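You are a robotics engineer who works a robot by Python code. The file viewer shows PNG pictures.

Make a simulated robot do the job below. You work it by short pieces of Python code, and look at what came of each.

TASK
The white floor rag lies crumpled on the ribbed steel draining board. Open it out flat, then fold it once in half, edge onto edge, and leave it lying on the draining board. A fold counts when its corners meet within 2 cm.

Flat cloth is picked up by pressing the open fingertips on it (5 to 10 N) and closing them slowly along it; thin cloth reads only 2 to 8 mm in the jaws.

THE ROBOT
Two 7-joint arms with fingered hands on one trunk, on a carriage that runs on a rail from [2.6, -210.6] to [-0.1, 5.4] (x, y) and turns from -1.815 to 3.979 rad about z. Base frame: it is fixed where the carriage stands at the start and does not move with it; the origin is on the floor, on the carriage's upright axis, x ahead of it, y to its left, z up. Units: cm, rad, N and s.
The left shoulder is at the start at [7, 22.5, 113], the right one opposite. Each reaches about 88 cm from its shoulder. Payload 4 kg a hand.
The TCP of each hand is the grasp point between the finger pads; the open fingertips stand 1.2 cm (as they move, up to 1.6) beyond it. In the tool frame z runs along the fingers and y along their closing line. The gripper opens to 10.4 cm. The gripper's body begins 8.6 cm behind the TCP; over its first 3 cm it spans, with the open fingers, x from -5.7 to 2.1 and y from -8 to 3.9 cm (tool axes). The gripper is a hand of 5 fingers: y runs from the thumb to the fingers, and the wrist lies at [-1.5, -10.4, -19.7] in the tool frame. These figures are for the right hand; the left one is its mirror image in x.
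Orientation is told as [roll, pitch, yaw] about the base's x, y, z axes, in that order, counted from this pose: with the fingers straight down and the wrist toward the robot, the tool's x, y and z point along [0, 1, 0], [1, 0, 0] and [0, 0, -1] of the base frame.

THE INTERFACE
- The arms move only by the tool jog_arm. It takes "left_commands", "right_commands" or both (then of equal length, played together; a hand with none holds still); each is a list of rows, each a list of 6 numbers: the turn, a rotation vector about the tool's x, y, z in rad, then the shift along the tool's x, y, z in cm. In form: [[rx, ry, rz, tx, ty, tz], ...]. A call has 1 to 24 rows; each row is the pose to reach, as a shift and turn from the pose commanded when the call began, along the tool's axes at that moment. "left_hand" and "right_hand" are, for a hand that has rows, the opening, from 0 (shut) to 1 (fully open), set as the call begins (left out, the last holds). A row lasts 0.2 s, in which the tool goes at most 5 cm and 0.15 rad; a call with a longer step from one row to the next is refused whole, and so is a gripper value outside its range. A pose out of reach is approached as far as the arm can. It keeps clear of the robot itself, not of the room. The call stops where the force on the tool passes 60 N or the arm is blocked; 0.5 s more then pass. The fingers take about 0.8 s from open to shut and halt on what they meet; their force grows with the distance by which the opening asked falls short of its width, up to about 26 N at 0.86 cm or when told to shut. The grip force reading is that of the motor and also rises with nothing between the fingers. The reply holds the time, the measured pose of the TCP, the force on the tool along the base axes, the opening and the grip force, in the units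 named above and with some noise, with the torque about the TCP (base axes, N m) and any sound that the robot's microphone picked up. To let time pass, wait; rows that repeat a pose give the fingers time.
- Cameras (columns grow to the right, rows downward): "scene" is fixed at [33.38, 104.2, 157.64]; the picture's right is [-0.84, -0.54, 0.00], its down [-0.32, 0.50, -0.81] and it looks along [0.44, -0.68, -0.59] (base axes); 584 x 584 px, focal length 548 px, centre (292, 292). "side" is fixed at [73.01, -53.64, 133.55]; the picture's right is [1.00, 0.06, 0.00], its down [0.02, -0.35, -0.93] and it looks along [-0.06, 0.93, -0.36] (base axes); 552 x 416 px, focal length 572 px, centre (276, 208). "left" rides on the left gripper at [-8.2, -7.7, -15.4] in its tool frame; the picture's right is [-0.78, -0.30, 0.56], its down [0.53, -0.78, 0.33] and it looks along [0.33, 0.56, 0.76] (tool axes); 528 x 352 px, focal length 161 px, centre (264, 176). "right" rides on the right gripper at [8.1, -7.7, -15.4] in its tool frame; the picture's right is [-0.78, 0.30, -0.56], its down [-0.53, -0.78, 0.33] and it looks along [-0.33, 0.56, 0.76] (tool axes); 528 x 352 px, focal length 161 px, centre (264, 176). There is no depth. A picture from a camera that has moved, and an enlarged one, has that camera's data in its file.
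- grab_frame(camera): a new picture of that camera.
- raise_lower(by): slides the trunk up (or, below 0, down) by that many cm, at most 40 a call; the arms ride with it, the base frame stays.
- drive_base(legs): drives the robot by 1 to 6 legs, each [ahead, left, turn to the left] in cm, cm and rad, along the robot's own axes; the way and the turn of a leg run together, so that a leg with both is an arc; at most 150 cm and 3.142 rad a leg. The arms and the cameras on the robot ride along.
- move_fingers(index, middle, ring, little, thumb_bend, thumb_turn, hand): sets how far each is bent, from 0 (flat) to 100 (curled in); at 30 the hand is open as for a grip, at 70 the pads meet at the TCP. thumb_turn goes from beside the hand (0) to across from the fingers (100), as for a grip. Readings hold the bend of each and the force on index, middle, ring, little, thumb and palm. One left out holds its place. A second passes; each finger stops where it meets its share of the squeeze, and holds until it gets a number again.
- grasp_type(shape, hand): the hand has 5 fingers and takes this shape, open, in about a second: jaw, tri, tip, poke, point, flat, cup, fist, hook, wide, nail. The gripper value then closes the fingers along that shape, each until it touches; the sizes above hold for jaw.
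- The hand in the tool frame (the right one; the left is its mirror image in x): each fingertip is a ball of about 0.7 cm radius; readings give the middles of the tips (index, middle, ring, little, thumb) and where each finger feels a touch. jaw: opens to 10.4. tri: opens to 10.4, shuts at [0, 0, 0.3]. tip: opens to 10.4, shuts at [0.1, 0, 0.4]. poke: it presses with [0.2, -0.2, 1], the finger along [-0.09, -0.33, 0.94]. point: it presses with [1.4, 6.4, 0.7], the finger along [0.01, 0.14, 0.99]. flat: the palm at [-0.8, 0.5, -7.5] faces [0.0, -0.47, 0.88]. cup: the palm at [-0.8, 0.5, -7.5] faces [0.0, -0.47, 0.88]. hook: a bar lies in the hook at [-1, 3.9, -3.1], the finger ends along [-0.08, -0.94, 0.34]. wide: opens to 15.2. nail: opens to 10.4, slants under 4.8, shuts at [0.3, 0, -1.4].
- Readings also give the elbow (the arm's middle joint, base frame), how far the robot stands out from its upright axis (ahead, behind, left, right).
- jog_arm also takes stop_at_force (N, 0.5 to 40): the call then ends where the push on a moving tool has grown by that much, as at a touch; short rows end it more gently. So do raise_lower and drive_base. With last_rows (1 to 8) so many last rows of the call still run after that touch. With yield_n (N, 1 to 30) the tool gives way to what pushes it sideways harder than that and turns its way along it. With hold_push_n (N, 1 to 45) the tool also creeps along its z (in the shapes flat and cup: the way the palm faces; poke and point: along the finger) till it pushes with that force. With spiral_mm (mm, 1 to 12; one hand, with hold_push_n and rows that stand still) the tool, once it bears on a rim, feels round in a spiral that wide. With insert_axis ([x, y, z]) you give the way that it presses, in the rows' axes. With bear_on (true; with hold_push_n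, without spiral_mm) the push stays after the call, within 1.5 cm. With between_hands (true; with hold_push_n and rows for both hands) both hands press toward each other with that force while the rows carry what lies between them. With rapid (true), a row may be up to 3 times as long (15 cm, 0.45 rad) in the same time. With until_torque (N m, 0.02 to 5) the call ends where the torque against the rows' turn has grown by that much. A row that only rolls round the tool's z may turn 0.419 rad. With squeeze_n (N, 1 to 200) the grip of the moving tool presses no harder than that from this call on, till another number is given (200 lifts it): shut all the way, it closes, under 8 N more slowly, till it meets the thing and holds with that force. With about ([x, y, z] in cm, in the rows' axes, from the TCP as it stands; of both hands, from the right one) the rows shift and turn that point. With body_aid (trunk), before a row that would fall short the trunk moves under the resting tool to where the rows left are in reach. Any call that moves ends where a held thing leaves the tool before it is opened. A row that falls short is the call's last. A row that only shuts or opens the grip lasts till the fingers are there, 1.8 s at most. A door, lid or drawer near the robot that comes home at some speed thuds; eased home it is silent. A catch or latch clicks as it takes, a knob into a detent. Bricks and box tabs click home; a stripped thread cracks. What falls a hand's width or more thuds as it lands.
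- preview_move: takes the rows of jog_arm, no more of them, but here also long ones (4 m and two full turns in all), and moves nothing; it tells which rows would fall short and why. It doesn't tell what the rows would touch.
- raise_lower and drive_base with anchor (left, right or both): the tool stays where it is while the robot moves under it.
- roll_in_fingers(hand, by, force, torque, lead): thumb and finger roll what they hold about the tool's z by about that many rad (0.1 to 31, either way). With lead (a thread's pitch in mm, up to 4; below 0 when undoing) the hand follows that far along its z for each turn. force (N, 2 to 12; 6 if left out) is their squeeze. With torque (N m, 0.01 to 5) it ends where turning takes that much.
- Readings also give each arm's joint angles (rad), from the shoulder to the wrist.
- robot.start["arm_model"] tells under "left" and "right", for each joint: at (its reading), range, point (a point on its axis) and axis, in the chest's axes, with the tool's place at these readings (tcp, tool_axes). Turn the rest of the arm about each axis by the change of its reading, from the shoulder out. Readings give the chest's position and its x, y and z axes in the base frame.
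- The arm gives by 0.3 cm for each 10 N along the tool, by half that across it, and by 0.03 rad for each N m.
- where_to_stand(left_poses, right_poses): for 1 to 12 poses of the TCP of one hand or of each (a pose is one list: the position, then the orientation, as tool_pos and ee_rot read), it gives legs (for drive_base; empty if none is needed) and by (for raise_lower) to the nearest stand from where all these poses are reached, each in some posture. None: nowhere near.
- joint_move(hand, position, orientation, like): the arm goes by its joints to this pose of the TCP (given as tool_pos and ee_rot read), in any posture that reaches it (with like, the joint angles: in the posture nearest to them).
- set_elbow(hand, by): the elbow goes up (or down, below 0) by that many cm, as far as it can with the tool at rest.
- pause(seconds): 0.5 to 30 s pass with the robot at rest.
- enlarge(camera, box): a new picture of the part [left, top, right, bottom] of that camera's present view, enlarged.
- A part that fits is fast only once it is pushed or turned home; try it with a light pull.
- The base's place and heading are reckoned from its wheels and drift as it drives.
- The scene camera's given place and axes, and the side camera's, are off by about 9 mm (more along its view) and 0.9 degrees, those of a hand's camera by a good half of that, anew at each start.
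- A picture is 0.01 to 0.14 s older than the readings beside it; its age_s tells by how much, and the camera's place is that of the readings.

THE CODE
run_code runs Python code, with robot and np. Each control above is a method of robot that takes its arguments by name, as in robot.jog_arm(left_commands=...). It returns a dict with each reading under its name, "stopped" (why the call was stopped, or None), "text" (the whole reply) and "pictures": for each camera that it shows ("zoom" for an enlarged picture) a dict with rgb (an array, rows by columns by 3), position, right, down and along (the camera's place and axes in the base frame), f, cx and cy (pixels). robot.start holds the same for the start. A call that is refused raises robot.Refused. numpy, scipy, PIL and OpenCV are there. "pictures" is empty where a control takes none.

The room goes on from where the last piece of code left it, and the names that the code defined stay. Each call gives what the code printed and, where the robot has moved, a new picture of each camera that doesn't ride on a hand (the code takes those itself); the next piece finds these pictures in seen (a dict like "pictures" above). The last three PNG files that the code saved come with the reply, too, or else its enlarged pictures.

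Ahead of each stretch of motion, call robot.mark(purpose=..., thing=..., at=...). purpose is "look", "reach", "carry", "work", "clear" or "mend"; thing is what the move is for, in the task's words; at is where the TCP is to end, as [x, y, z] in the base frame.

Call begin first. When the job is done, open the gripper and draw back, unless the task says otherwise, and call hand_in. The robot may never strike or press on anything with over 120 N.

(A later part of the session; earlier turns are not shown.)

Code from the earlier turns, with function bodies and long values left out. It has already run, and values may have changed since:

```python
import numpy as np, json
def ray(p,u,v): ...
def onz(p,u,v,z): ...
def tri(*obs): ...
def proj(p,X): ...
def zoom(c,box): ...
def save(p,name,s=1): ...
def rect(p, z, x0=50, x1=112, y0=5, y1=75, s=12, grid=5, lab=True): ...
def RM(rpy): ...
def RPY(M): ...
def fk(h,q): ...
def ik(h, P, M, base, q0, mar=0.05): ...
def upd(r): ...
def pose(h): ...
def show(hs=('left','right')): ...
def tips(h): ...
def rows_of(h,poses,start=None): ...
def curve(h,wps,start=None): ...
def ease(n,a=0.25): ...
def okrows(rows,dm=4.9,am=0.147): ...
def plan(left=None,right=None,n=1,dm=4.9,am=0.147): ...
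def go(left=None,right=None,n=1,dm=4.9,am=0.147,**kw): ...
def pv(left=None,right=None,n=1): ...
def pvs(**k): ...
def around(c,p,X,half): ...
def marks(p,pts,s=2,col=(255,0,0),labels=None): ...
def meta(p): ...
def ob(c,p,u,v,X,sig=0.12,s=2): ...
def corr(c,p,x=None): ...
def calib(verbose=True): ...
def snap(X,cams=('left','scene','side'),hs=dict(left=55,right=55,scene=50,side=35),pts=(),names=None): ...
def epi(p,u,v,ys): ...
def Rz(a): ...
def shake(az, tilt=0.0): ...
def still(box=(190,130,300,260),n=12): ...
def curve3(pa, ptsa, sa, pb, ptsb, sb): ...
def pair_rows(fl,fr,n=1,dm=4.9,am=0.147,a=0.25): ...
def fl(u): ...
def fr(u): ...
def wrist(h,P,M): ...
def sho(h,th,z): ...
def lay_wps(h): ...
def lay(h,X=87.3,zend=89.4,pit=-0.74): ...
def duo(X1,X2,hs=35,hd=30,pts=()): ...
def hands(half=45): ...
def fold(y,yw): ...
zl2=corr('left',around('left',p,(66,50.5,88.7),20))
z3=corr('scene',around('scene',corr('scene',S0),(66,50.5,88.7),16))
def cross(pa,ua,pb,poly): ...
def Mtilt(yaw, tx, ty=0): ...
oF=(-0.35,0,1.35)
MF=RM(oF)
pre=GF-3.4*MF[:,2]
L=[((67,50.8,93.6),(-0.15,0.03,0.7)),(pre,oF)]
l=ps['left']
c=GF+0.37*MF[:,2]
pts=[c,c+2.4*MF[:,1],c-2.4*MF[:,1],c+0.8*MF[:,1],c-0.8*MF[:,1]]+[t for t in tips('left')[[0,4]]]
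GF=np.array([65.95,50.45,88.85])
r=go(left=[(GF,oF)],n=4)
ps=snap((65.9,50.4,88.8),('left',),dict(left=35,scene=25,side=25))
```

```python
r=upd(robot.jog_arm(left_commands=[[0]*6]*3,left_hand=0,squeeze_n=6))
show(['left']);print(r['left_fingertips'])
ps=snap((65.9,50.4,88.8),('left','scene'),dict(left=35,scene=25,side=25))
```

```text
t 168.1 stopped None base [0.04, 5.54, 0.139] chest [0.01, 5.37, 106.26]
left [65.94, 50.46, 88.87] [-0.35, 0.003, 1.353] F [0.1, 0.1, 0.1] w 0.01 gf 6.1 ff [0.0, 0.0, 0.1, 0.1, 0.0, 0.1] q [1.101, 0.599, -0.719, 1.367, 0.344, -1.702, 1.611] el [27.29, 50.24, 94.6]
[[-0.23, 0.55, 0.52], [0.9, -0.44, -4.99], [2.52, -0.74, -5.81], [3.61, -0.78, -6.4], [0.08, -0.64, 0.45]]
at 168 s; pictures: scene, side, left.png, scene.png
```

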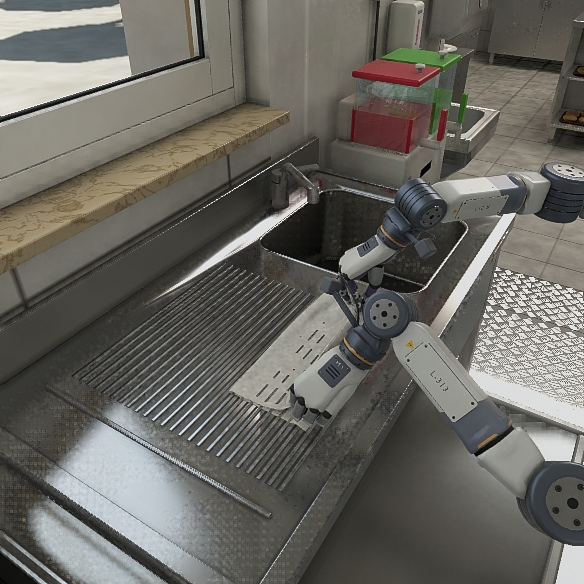

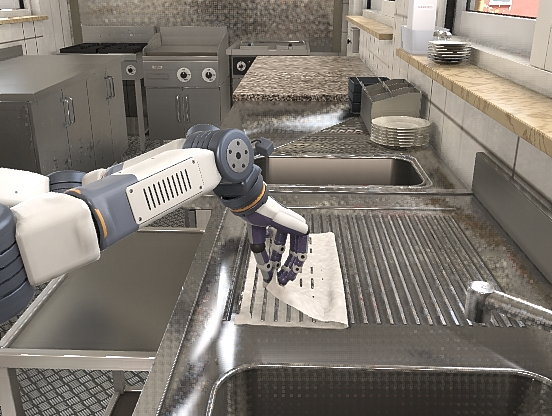

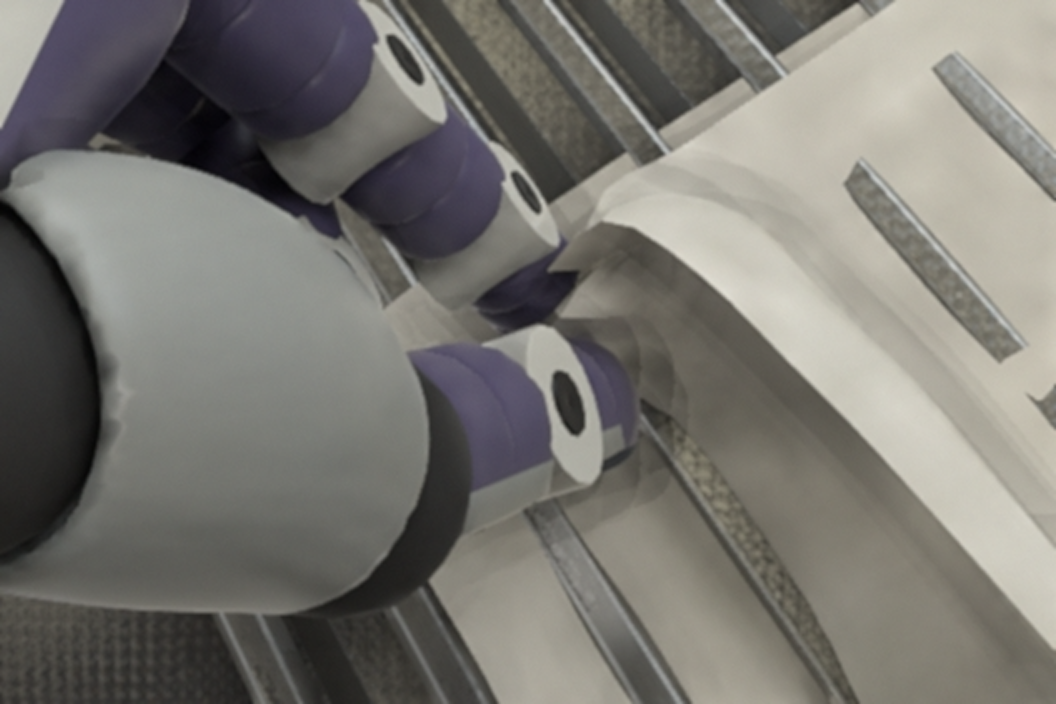

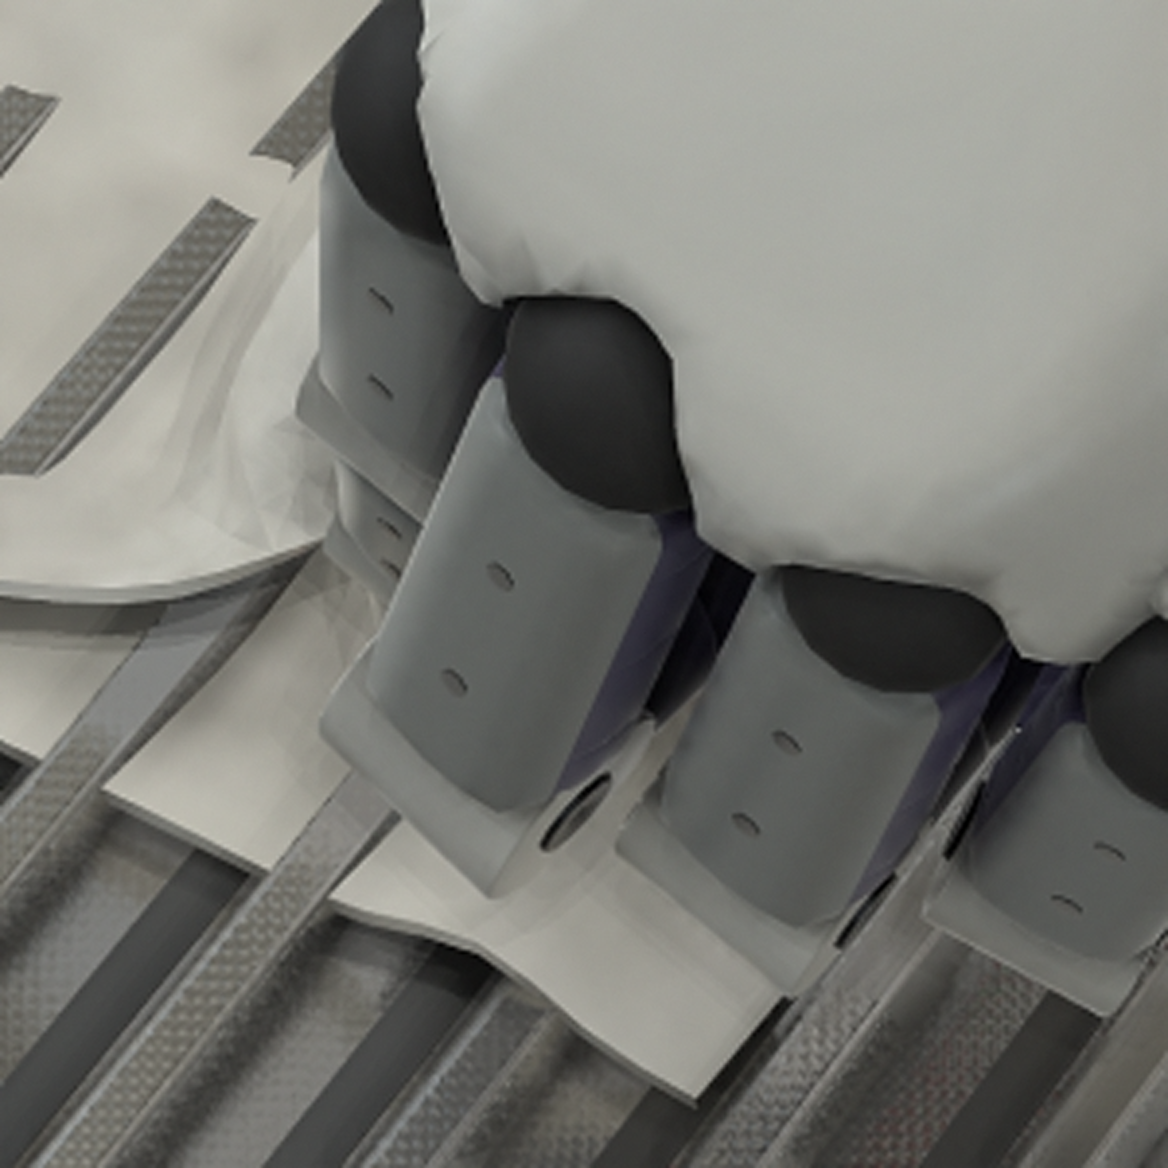

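```python
ps=snap((68,23.5,91.3),('right','side','scene'),dict(right=30,scene=22,side=18))
print(tips('right'))
```

```text
[[68.34 25.66 92.06]
 [69.55 24.32 92.17]
 [70.29 22.74 92.64]
 [71.39 21.76 93.78]
 [67.92 24.52 92.21]]
at 168 s; pictures: right.png, side.png, scene.png
```

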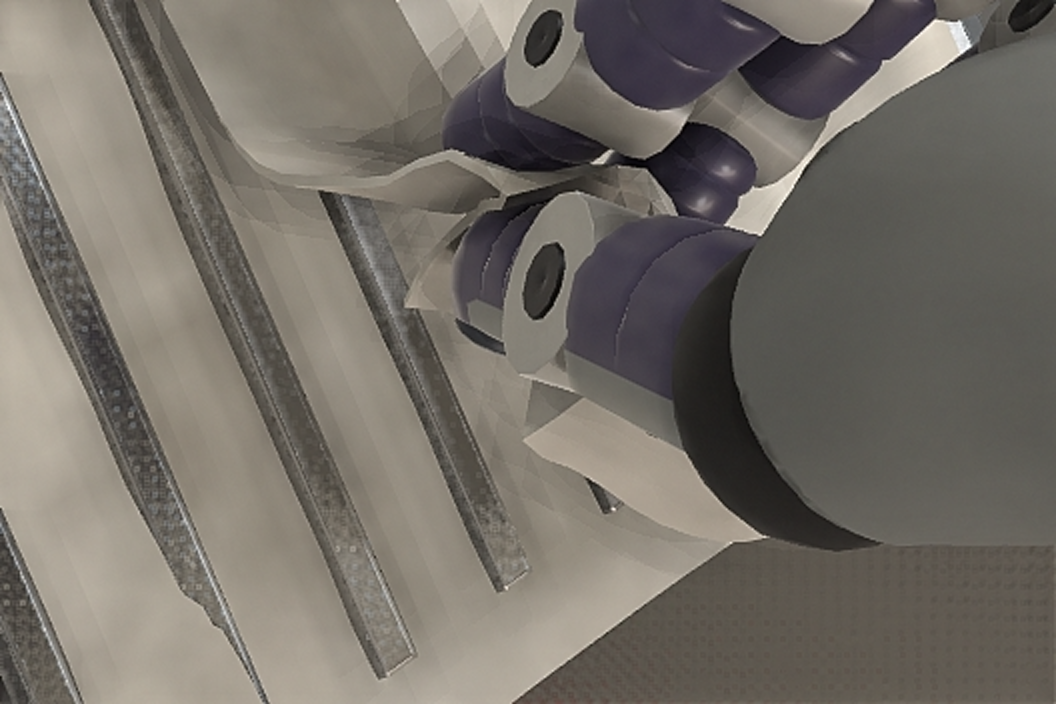

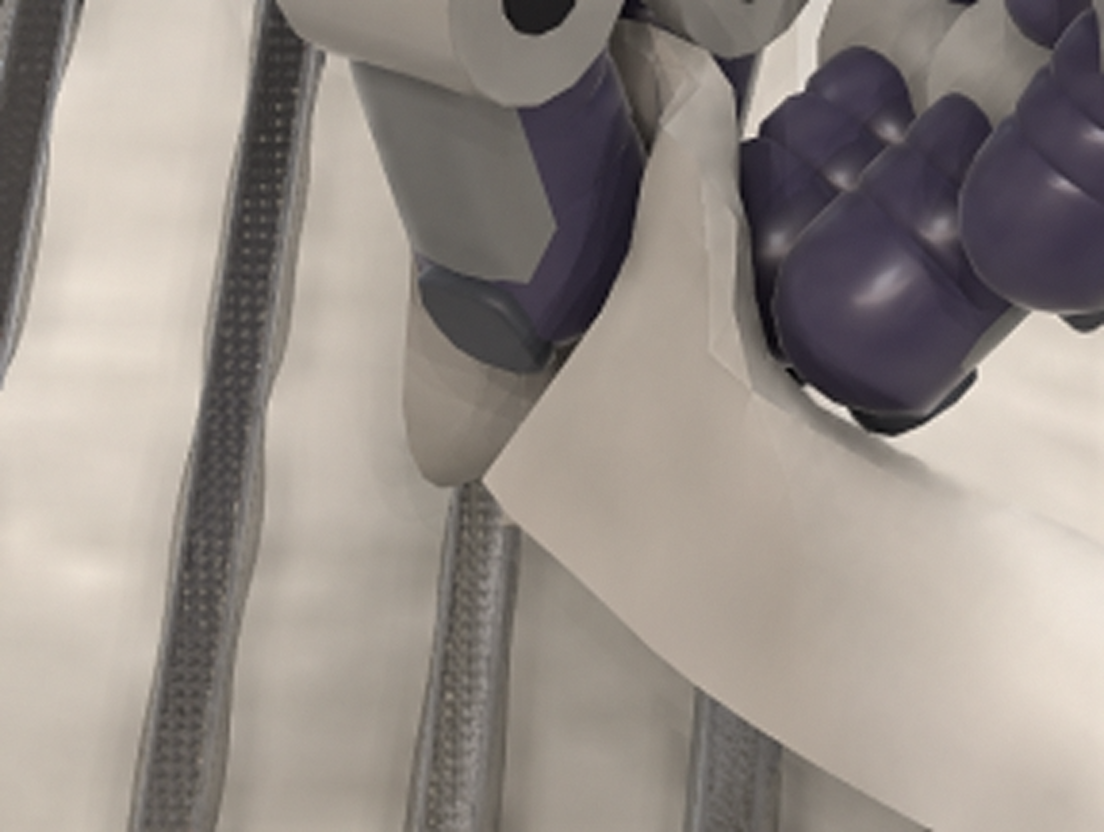

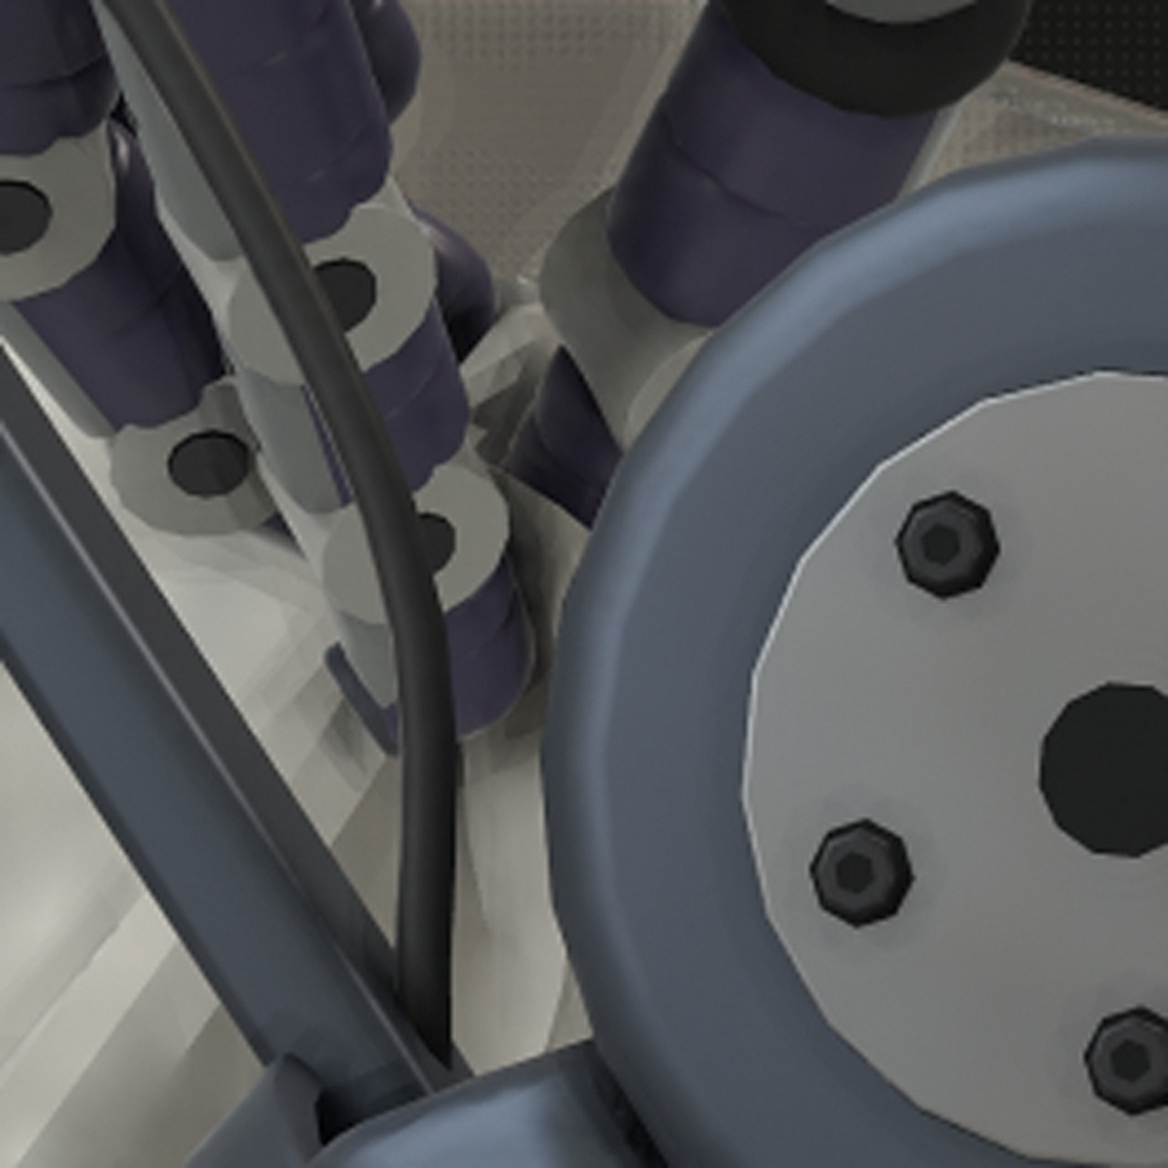

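```python
L=[((65.2,50.8,90.2),(-0.35,0.05,1.2)),((63.7,51.5,89.9),(-0.3,0.1,0.95))]
R=[((66.8,24.9,91.9),(0,0.05,0.7)),((64.9,24.85,90.5),(0,0.05,0.75))]
print(pvs(left=L,right=R,n=8))
robot.mark(purpose='work',thing='white floor rag',at=[63.7,51.5,89.9])
r=go(left=L,right=R,n=8)
show()
ps4=duo((70,52,89),(70,21,89),45,45)
hp=hands(70)
```

```text
(8, 'every row is in reach')
t 170.2 stopped None base [0.04, 5.54, 0.139] chest [0.01, 5.37, 106.26]
left [63.82, 51.5, 89.91] [-0.3, 0.103, 0.951] F [0.4, 0.8, -0.2] w 0.01 gf 6.2 ff [0.1, 0.0, 0.1, 0.1, 0.0, 0.0] q [1.08, 0.721, -0.62, 1.391, 0.648, -1.581, 1.183] el [24.39, 53.54, 94.92]
right [64.92, 24.76, 90.36] [0.004, 0.049, 0.745] F [-0.1, -0.1, -0.1] w 0.01 gf 7.9 ff [0.0, 0.0, 0.0, 0.0, 0.1, 0.0] q [1.639, 0.049, -1.543, 1.04, -1.77, 1.082, -2.698] el [43.68, -11.14, 108.67]
at 170 s; pictures: scene, side, scene.png, side.png, hands.png
```

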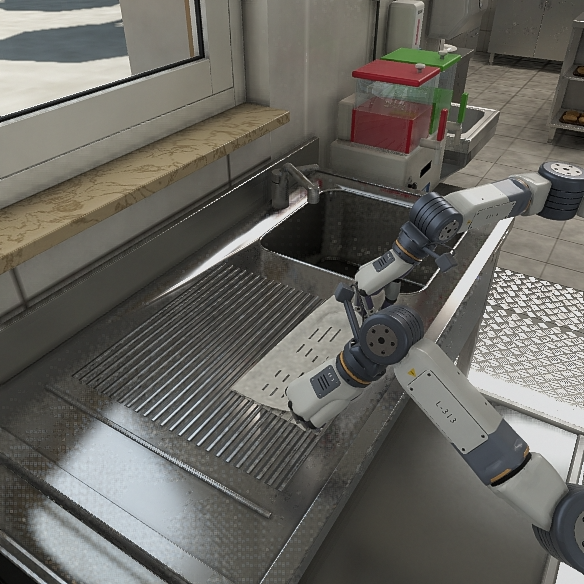

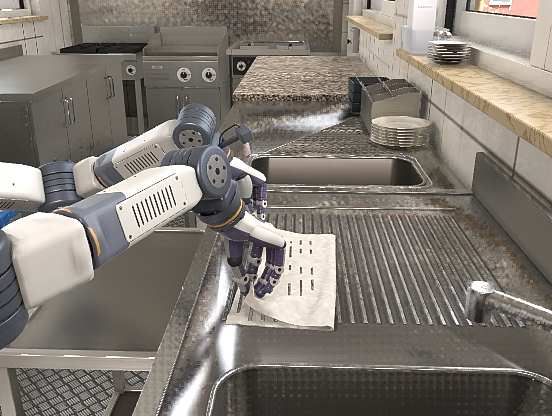

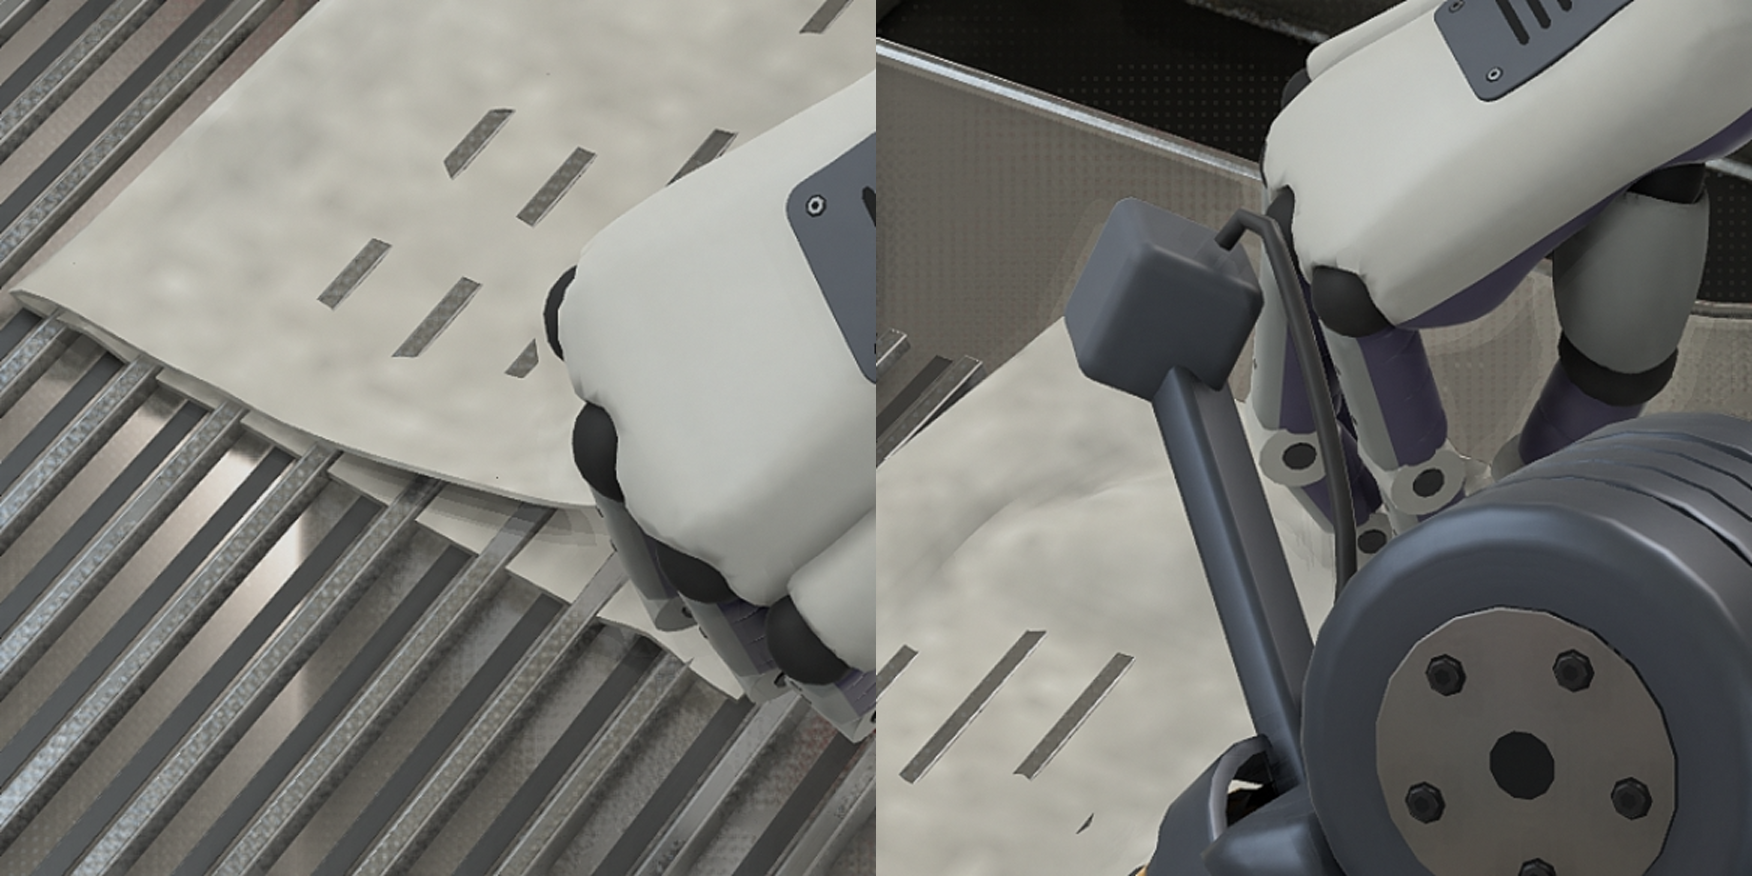

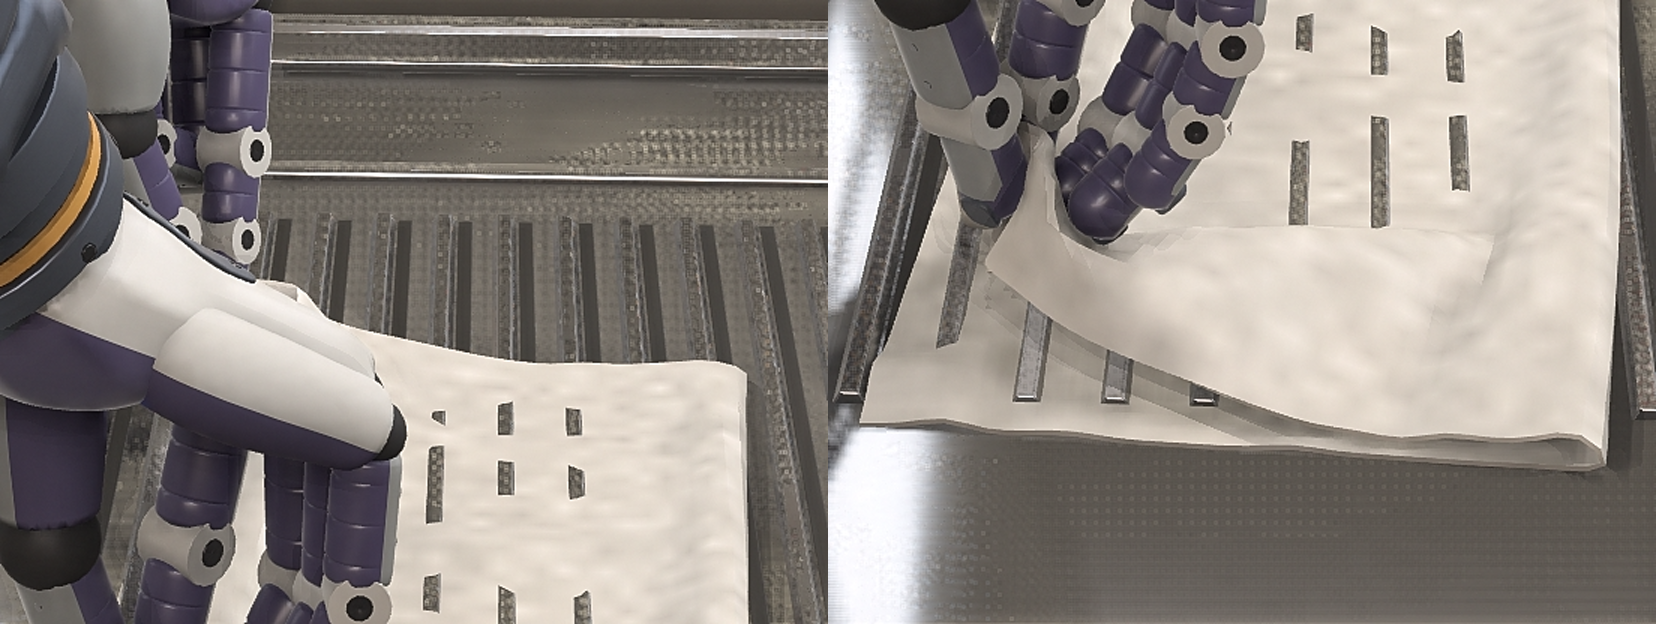

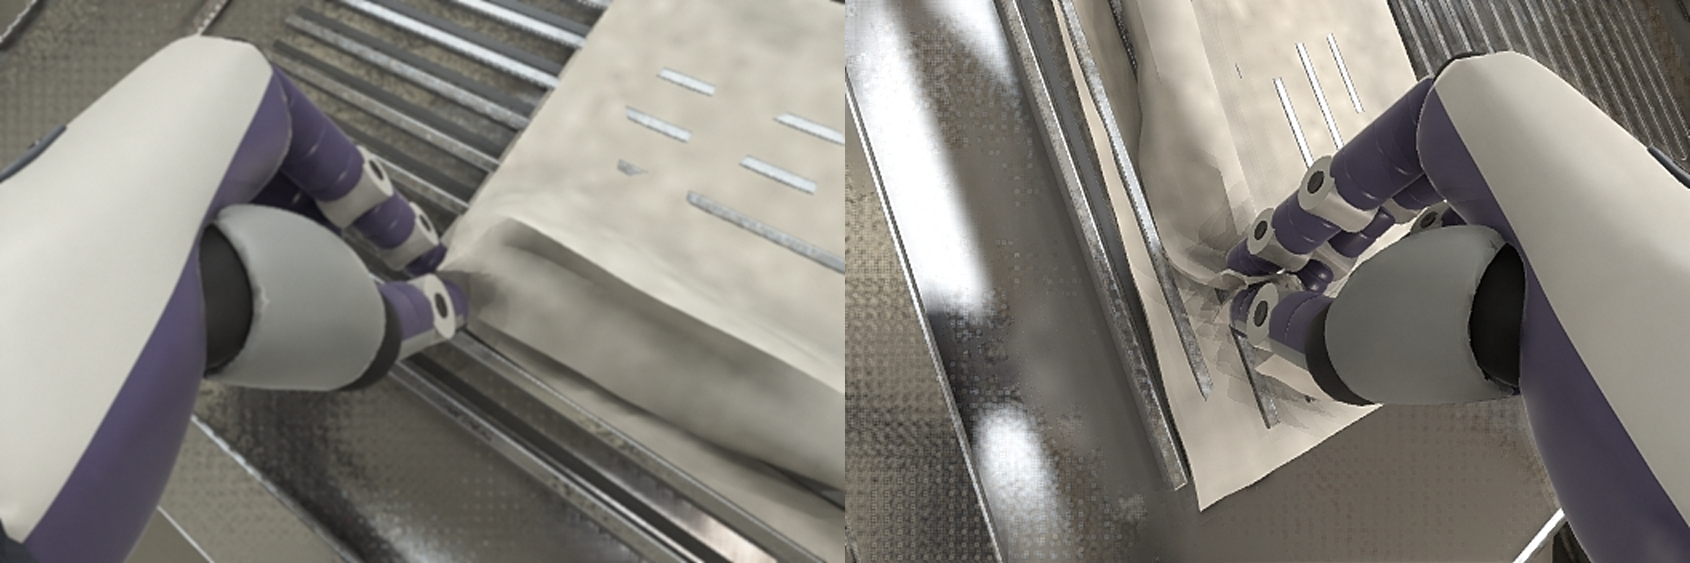

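```python
sA,sB,dA,dB=ps4
pl,pr=hp
print('free L',onz(sA,745/1.5,700/1.5,87.3))
print('free R',onz(dB,(861-828)/1.5,424/1.5,87.3),onz(pr,(1200-845)/1.6,512/1.6,87.3))
print('nose L',onz(sA,10/1.5,292/1.5,87.9),onz(dA,746/1.5,373/1.5,87.8))
print('nose R',onz(dB,(1605-828)/1.5,460/1.5,87.6),onz(dB,(1620-828)/1.5,100/1.5,87.6))
ps=snap((65,23.5,89),('right','side'),dict(right=40,scene=22,side=28))
p=corr('left',robot.grab_frame(camera='left')['pictures']['left']);zl=corr('left',around('left',p,(65,44,88.5),60));save(zl,'left.png',2.5)
```

```text
free L [63.59 52.74 87.3 ]
free R [61.94 18.94 87.3 ] [61.91 19.29 87.3 ]
nose L [79.06 52.36 87.9 ] [79.32 51.13 87.8 ]
nose R [77.56 17.94 87.6 ] [78.61 33.98 87.6 ]
at 170 s; pictures: right.png, side.png, left.png
```

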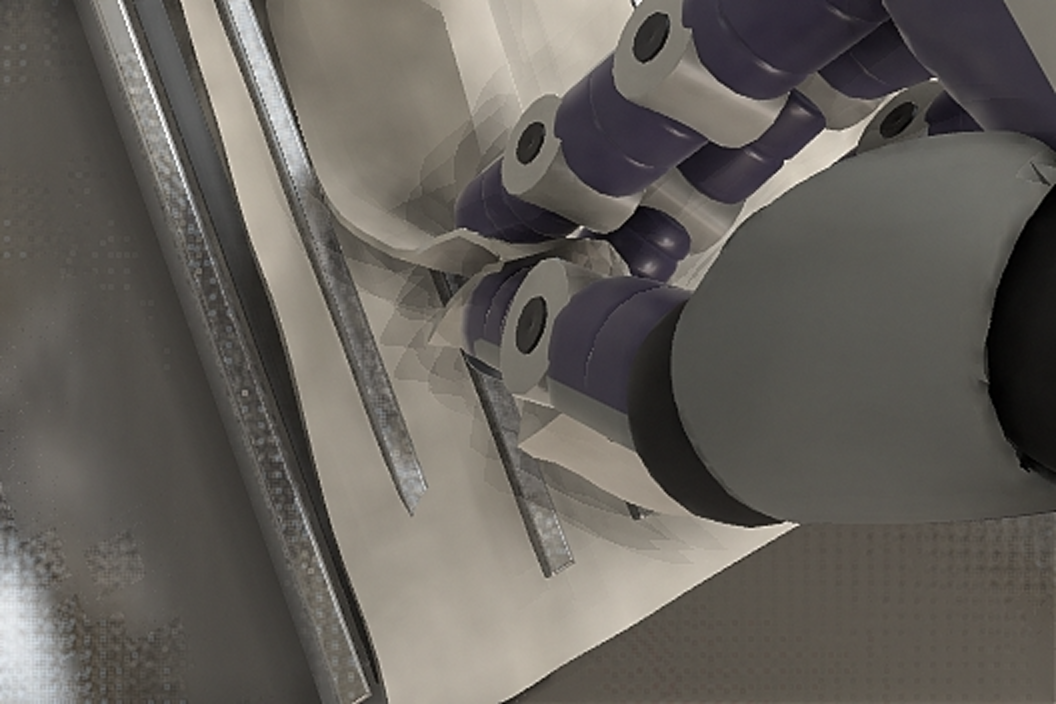

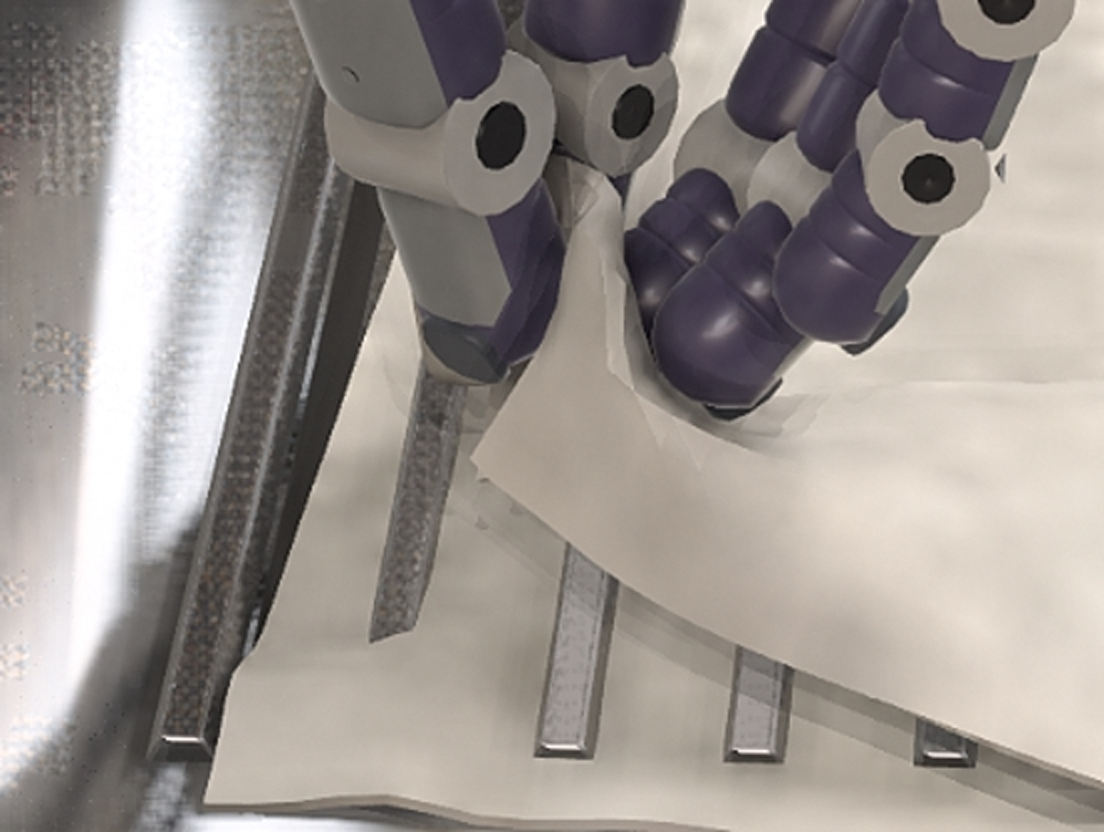

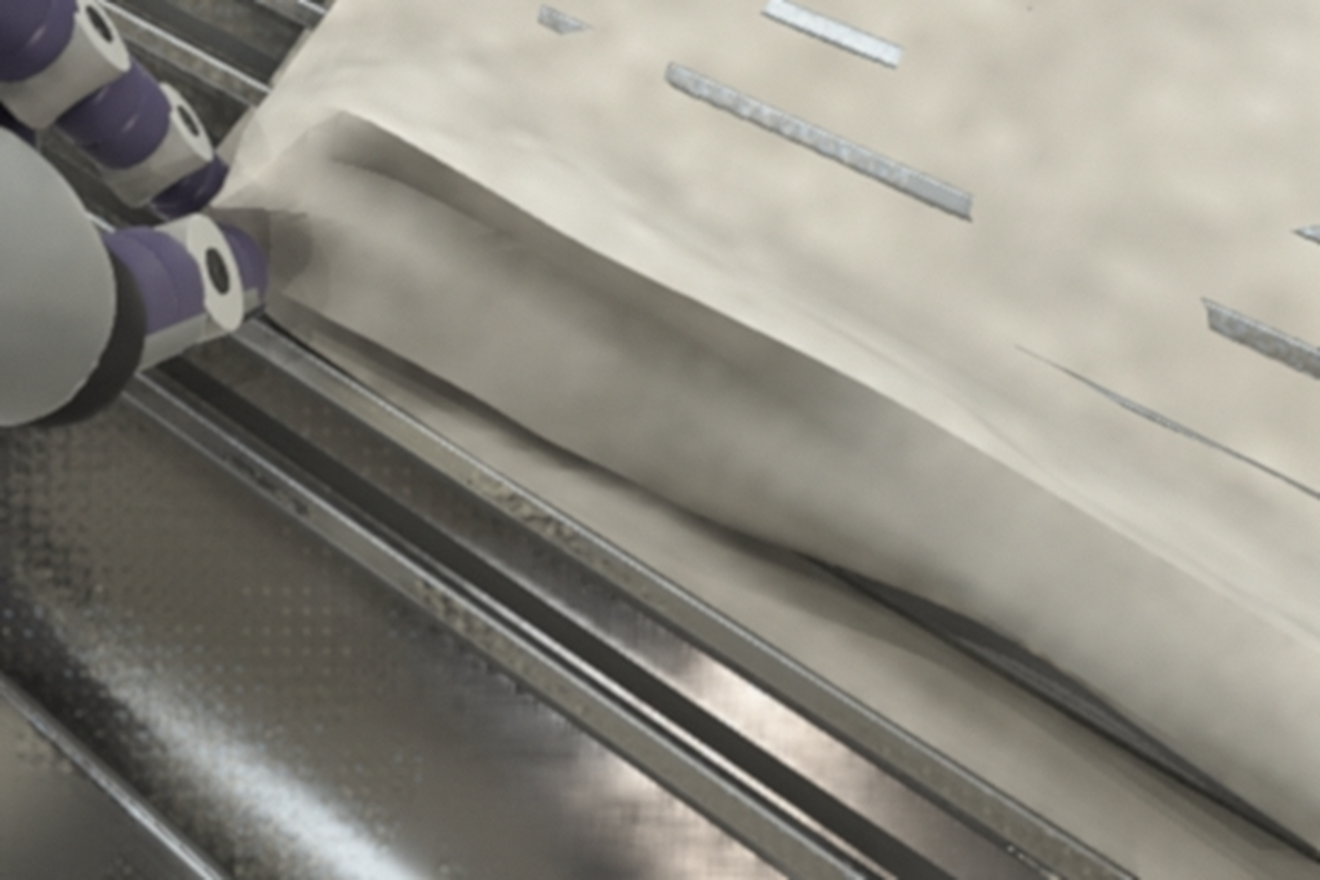

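```python
for oL in [(-0.3,0.1,0.95),(-0.15,0.05,0.95),(0,0,0.95),(-0.15,-0.1,0.9),(-0.3,-0.15,0.9)]:
  for oR in [(0,-0.2,0.65),(0,-0.35,0.6)]:
    L=[((68,51.3,94.2),None),((75,51.0,100),oL),((81.3,50.75,102.3),oL)]
    R=[((68.3,24.65,93.3),(0,0,0.72)),((74.3,24.45,97.8),(0,oR[1]/2,0.68)),((80,24.25,99.7),oR)]
    print(oL,oR,pvs(left=L,right=R,n=11))
```

```text
(-0.3, 0.1, 0.95) (0, -0.2, 0.65) (11, 'left hand would fall short: row 9, 10, 11 (row 9: the arm is stretched; short by 2.7 cm and 0.0 rad; no clear posture reaches the last pose from here; with body_aid the r')
(-0.3, 0.1, 0.95) (0, -0.35, 0.6) (11, 'left hand would fall short: row 9, 10, 11 (row 9: the arm is stretched; short by 2.7 cm and 0.0 rad; no clear posture reaches the last pose from here; with body_aid the r')
(-0.15, 0.05, 0.95) (0, -0.2, 0.65) (11, 'left hand would fall short: row 8, 9, 10, 11 (row 8: the arm is stretched; short by 1.4 cm and 0.0 rad; no clear posture reaches the last pose from here; with body_aid th')
(-0.15, 0.05, 0.95) (0, -0.35, 0.6) (11, 'left hand would fall short: row 8, 9, 10, 11 (row 8: the arm is stretched; short by 1.4 cm and 0.0 rad; no clear posture reaches the last pose from here; with body_aid th')
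(0, 0, 0.95) (0, -0.2, 0.65) (11, 'left hand would fall short: row 8, 9, 10, 11 (row 8: the arm is stretched; short by 2.1 cm and 0.035 rad; no clear posture reaches the last pose from here; with body_aid ')
(0, 0, 0.95) (0, -0.35, 0.6) (11, 'left hand would fall short: row 8, 9, 10, 11 (row 8: the arm is stretched; short by 2.1 cm and 0.035 rad; no clear posture reaches the last pose from here; with body_aid ')
(-0.15, -0.1, 0.9) (0, -0.2, 0.65) (11, 'left hand would fall short: row 9, 10, 11 (row 9: joint 4 at its end (1 is at the shoulder); short by 1.0 cm and 0.0 rad; no clear posture reaches the last pose from here')
(-0.15, -0.1, 0.9) (0, -0.35, 0.6) (11, 'left hand would fall short: row 9, 10, 11 (row 9: joint 4 at its end (1 is at the shoulder); short by 1.0 cm and 0.0 rad; no clear posture reaches the last pose from here')
(-0.3, -0.15, 0.9) (0, -0.2, 0.65) (11, 'left hand would fall short: row 11 (row 11: the arm is stretched; short by 0.8 cm and 0.0 rad; the last pose is in reach with the trunk moved by 5.0 cm; with body_aid the')
(-0.3, -0.15, 0.9) (0, -0.35, 0.6) (11, 'left hand would fall short: row 11 (row 11: the arm is stretched; short by 0.8 cm and 0.0 rad; the last pose is in reach with the trunk moved by 5.0 cm; with body_aid the')
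at 170 s; pictures: scene, side
```

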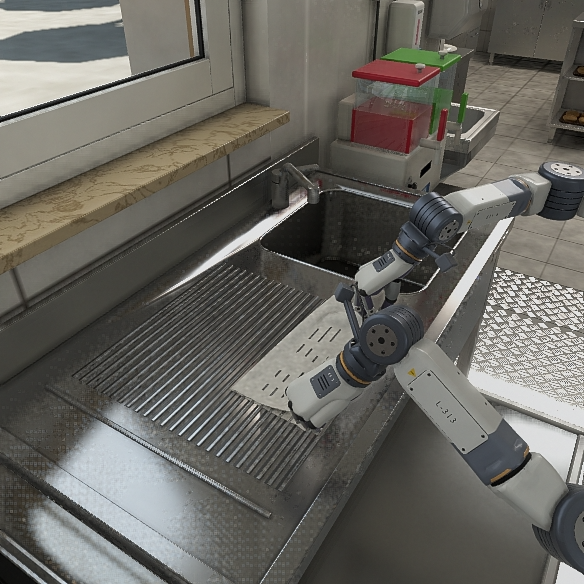

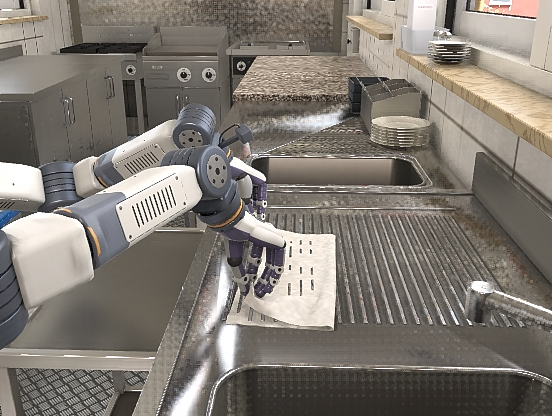

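```python
for oL in [(-0.2,-0.25,0.8),(-0.15,-0.3,0.75),(-0.2,-0.35,0.8)]:
  for oR in [(0,-0.2,0.65),(0,-0.35,0.6)]:
    L=[((68,51.3,94.2),(-0.28,0.02,0.92)),((75,51.0,100),(-0.24,-0.14,0.85)),((81,50.75,102.5),oL)]
    R=[((68.3,24.65,93.3),(0,0,0.72)),((74.3,24.45,97.8),(0,oR[1]/2,0.68)),((79.7,24.25,99.8),oR)]
    print(oL,oR,pvs(left=L,right=R,n=11))
```

```text
(-0.2, -0.25, 0.8) (0, -0.2, 0.65) (11, 'right hand would fall short: row 8, 9, 10, 11 (row 8: joint 7 at its end (1 is at the shoulder); short by 1.4 cm and 0.017 rad; no clear posture reaches the last pose fro')
(-0.2, -0.25, 0.8) (0, -0.35, 0.6) (11, 'every row is in reach')
(-0.15, -0.3, 0.75) (0, -0.2, 0.65) (11, 'right hand would fall short: row 8, 9, 10, 11 (row 8: joint 7 at its end (1 is at the shoulder); short by 1.4 cm and 0.017 rad; no clear posture reaches the last pose fro')
(-0.15, -0.3, 0.75) (0, -0.35, 0.6) (11, 'every row is in reach')
(-0.2, -0.35, 0.8) (0, -0.2, 0.65) (11, 'right hand would fall short: row 8, 9, 10, 11 (row 8: joint 7 at its end (1 is at the shoulder); short by 1.4 cm and 0.017 rad; no clear posture reaches the last pose fro')
(-0.2, -0.35, 0.8) (0, -0.35, 0.6) (11, 'every row is in reach')
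at 170 s; pictures: scene, side
```

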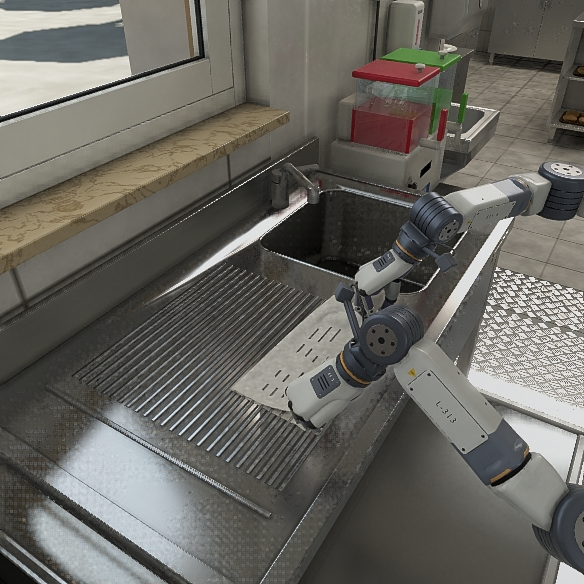

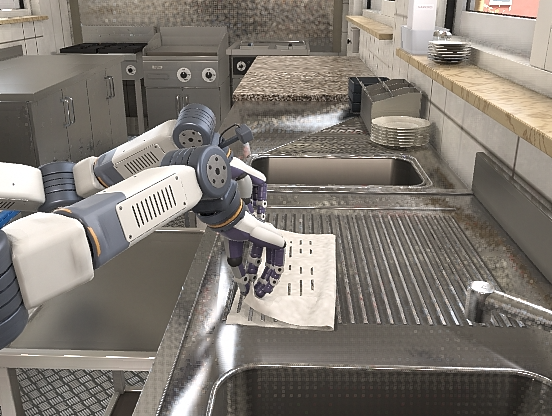

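```python
L=[((68.3,51.25,94.2),(-0.28,0.02,0.92)),((75,50.95,100),(-0.24,-0.14,0.85)),((81,50.7,102.5),(-0.2,-0.25,0.8))]
R=[((68.5,24.65,93.3),(0,-0.05,0.72)),((74.3,24.45,97.8),(0,-0.2,0.66)),((79.7,24.25,99.8),(0,-0.35,0.6))]
cl,cr=curve('left',L)[0],curve('right',R)[0]
sep=[np.linalg.norm(cl(u)[0]-cr(u)[0]) for u in np.linspace(0,1,11)];print(np.round(sep,2))
assert max(sep)<26.85
robot.mark(purpose='mend',thing='white floor rag',at=[81,50.7,102.5])
r=go(left=L,right=R,n=12)
show()
ps4=duo((76,52,94),(76,21,92),60,55)
hp=hands(70)
```

```text
[26.77 26.71 26.66 26.62 26.6  26.59 26.59 26.59 26.6  26.61 26.62]
t 173.0 stopped None base [0.04, 5.54, 0.139] chest [-0.0, 5.38, 106.26]
left [80.96, 50.54, 102.54] [-0.199, -0.251, 0.798] F [0.0, -0.3, -0.2] w 0.01 gf 5.5 ff [0.0, 0.0, 0.0, 0.1, 0.0, 0.0] q [1.655, 0.197, -0.792, 0.3, 0.382, -1.049, 0.777] el [35.99, 38.51, 110.22]
right [79.64, 24.37, 99.94] [-0.004, -0.346, 0.605] F [0.1, 0.9, 0.0] w 0.01 gf 7.9 ff [0.0, 0.0, 0.0, 0.0, 0.1, 0.0] q [1.681, -0.087, -1.447, 0.522, -1.801, 0.747, -2.923] el [42.45, -6.43, 110.35]
at 174 s; pictures: scene, side, scene.png, side.png, hands.png
```

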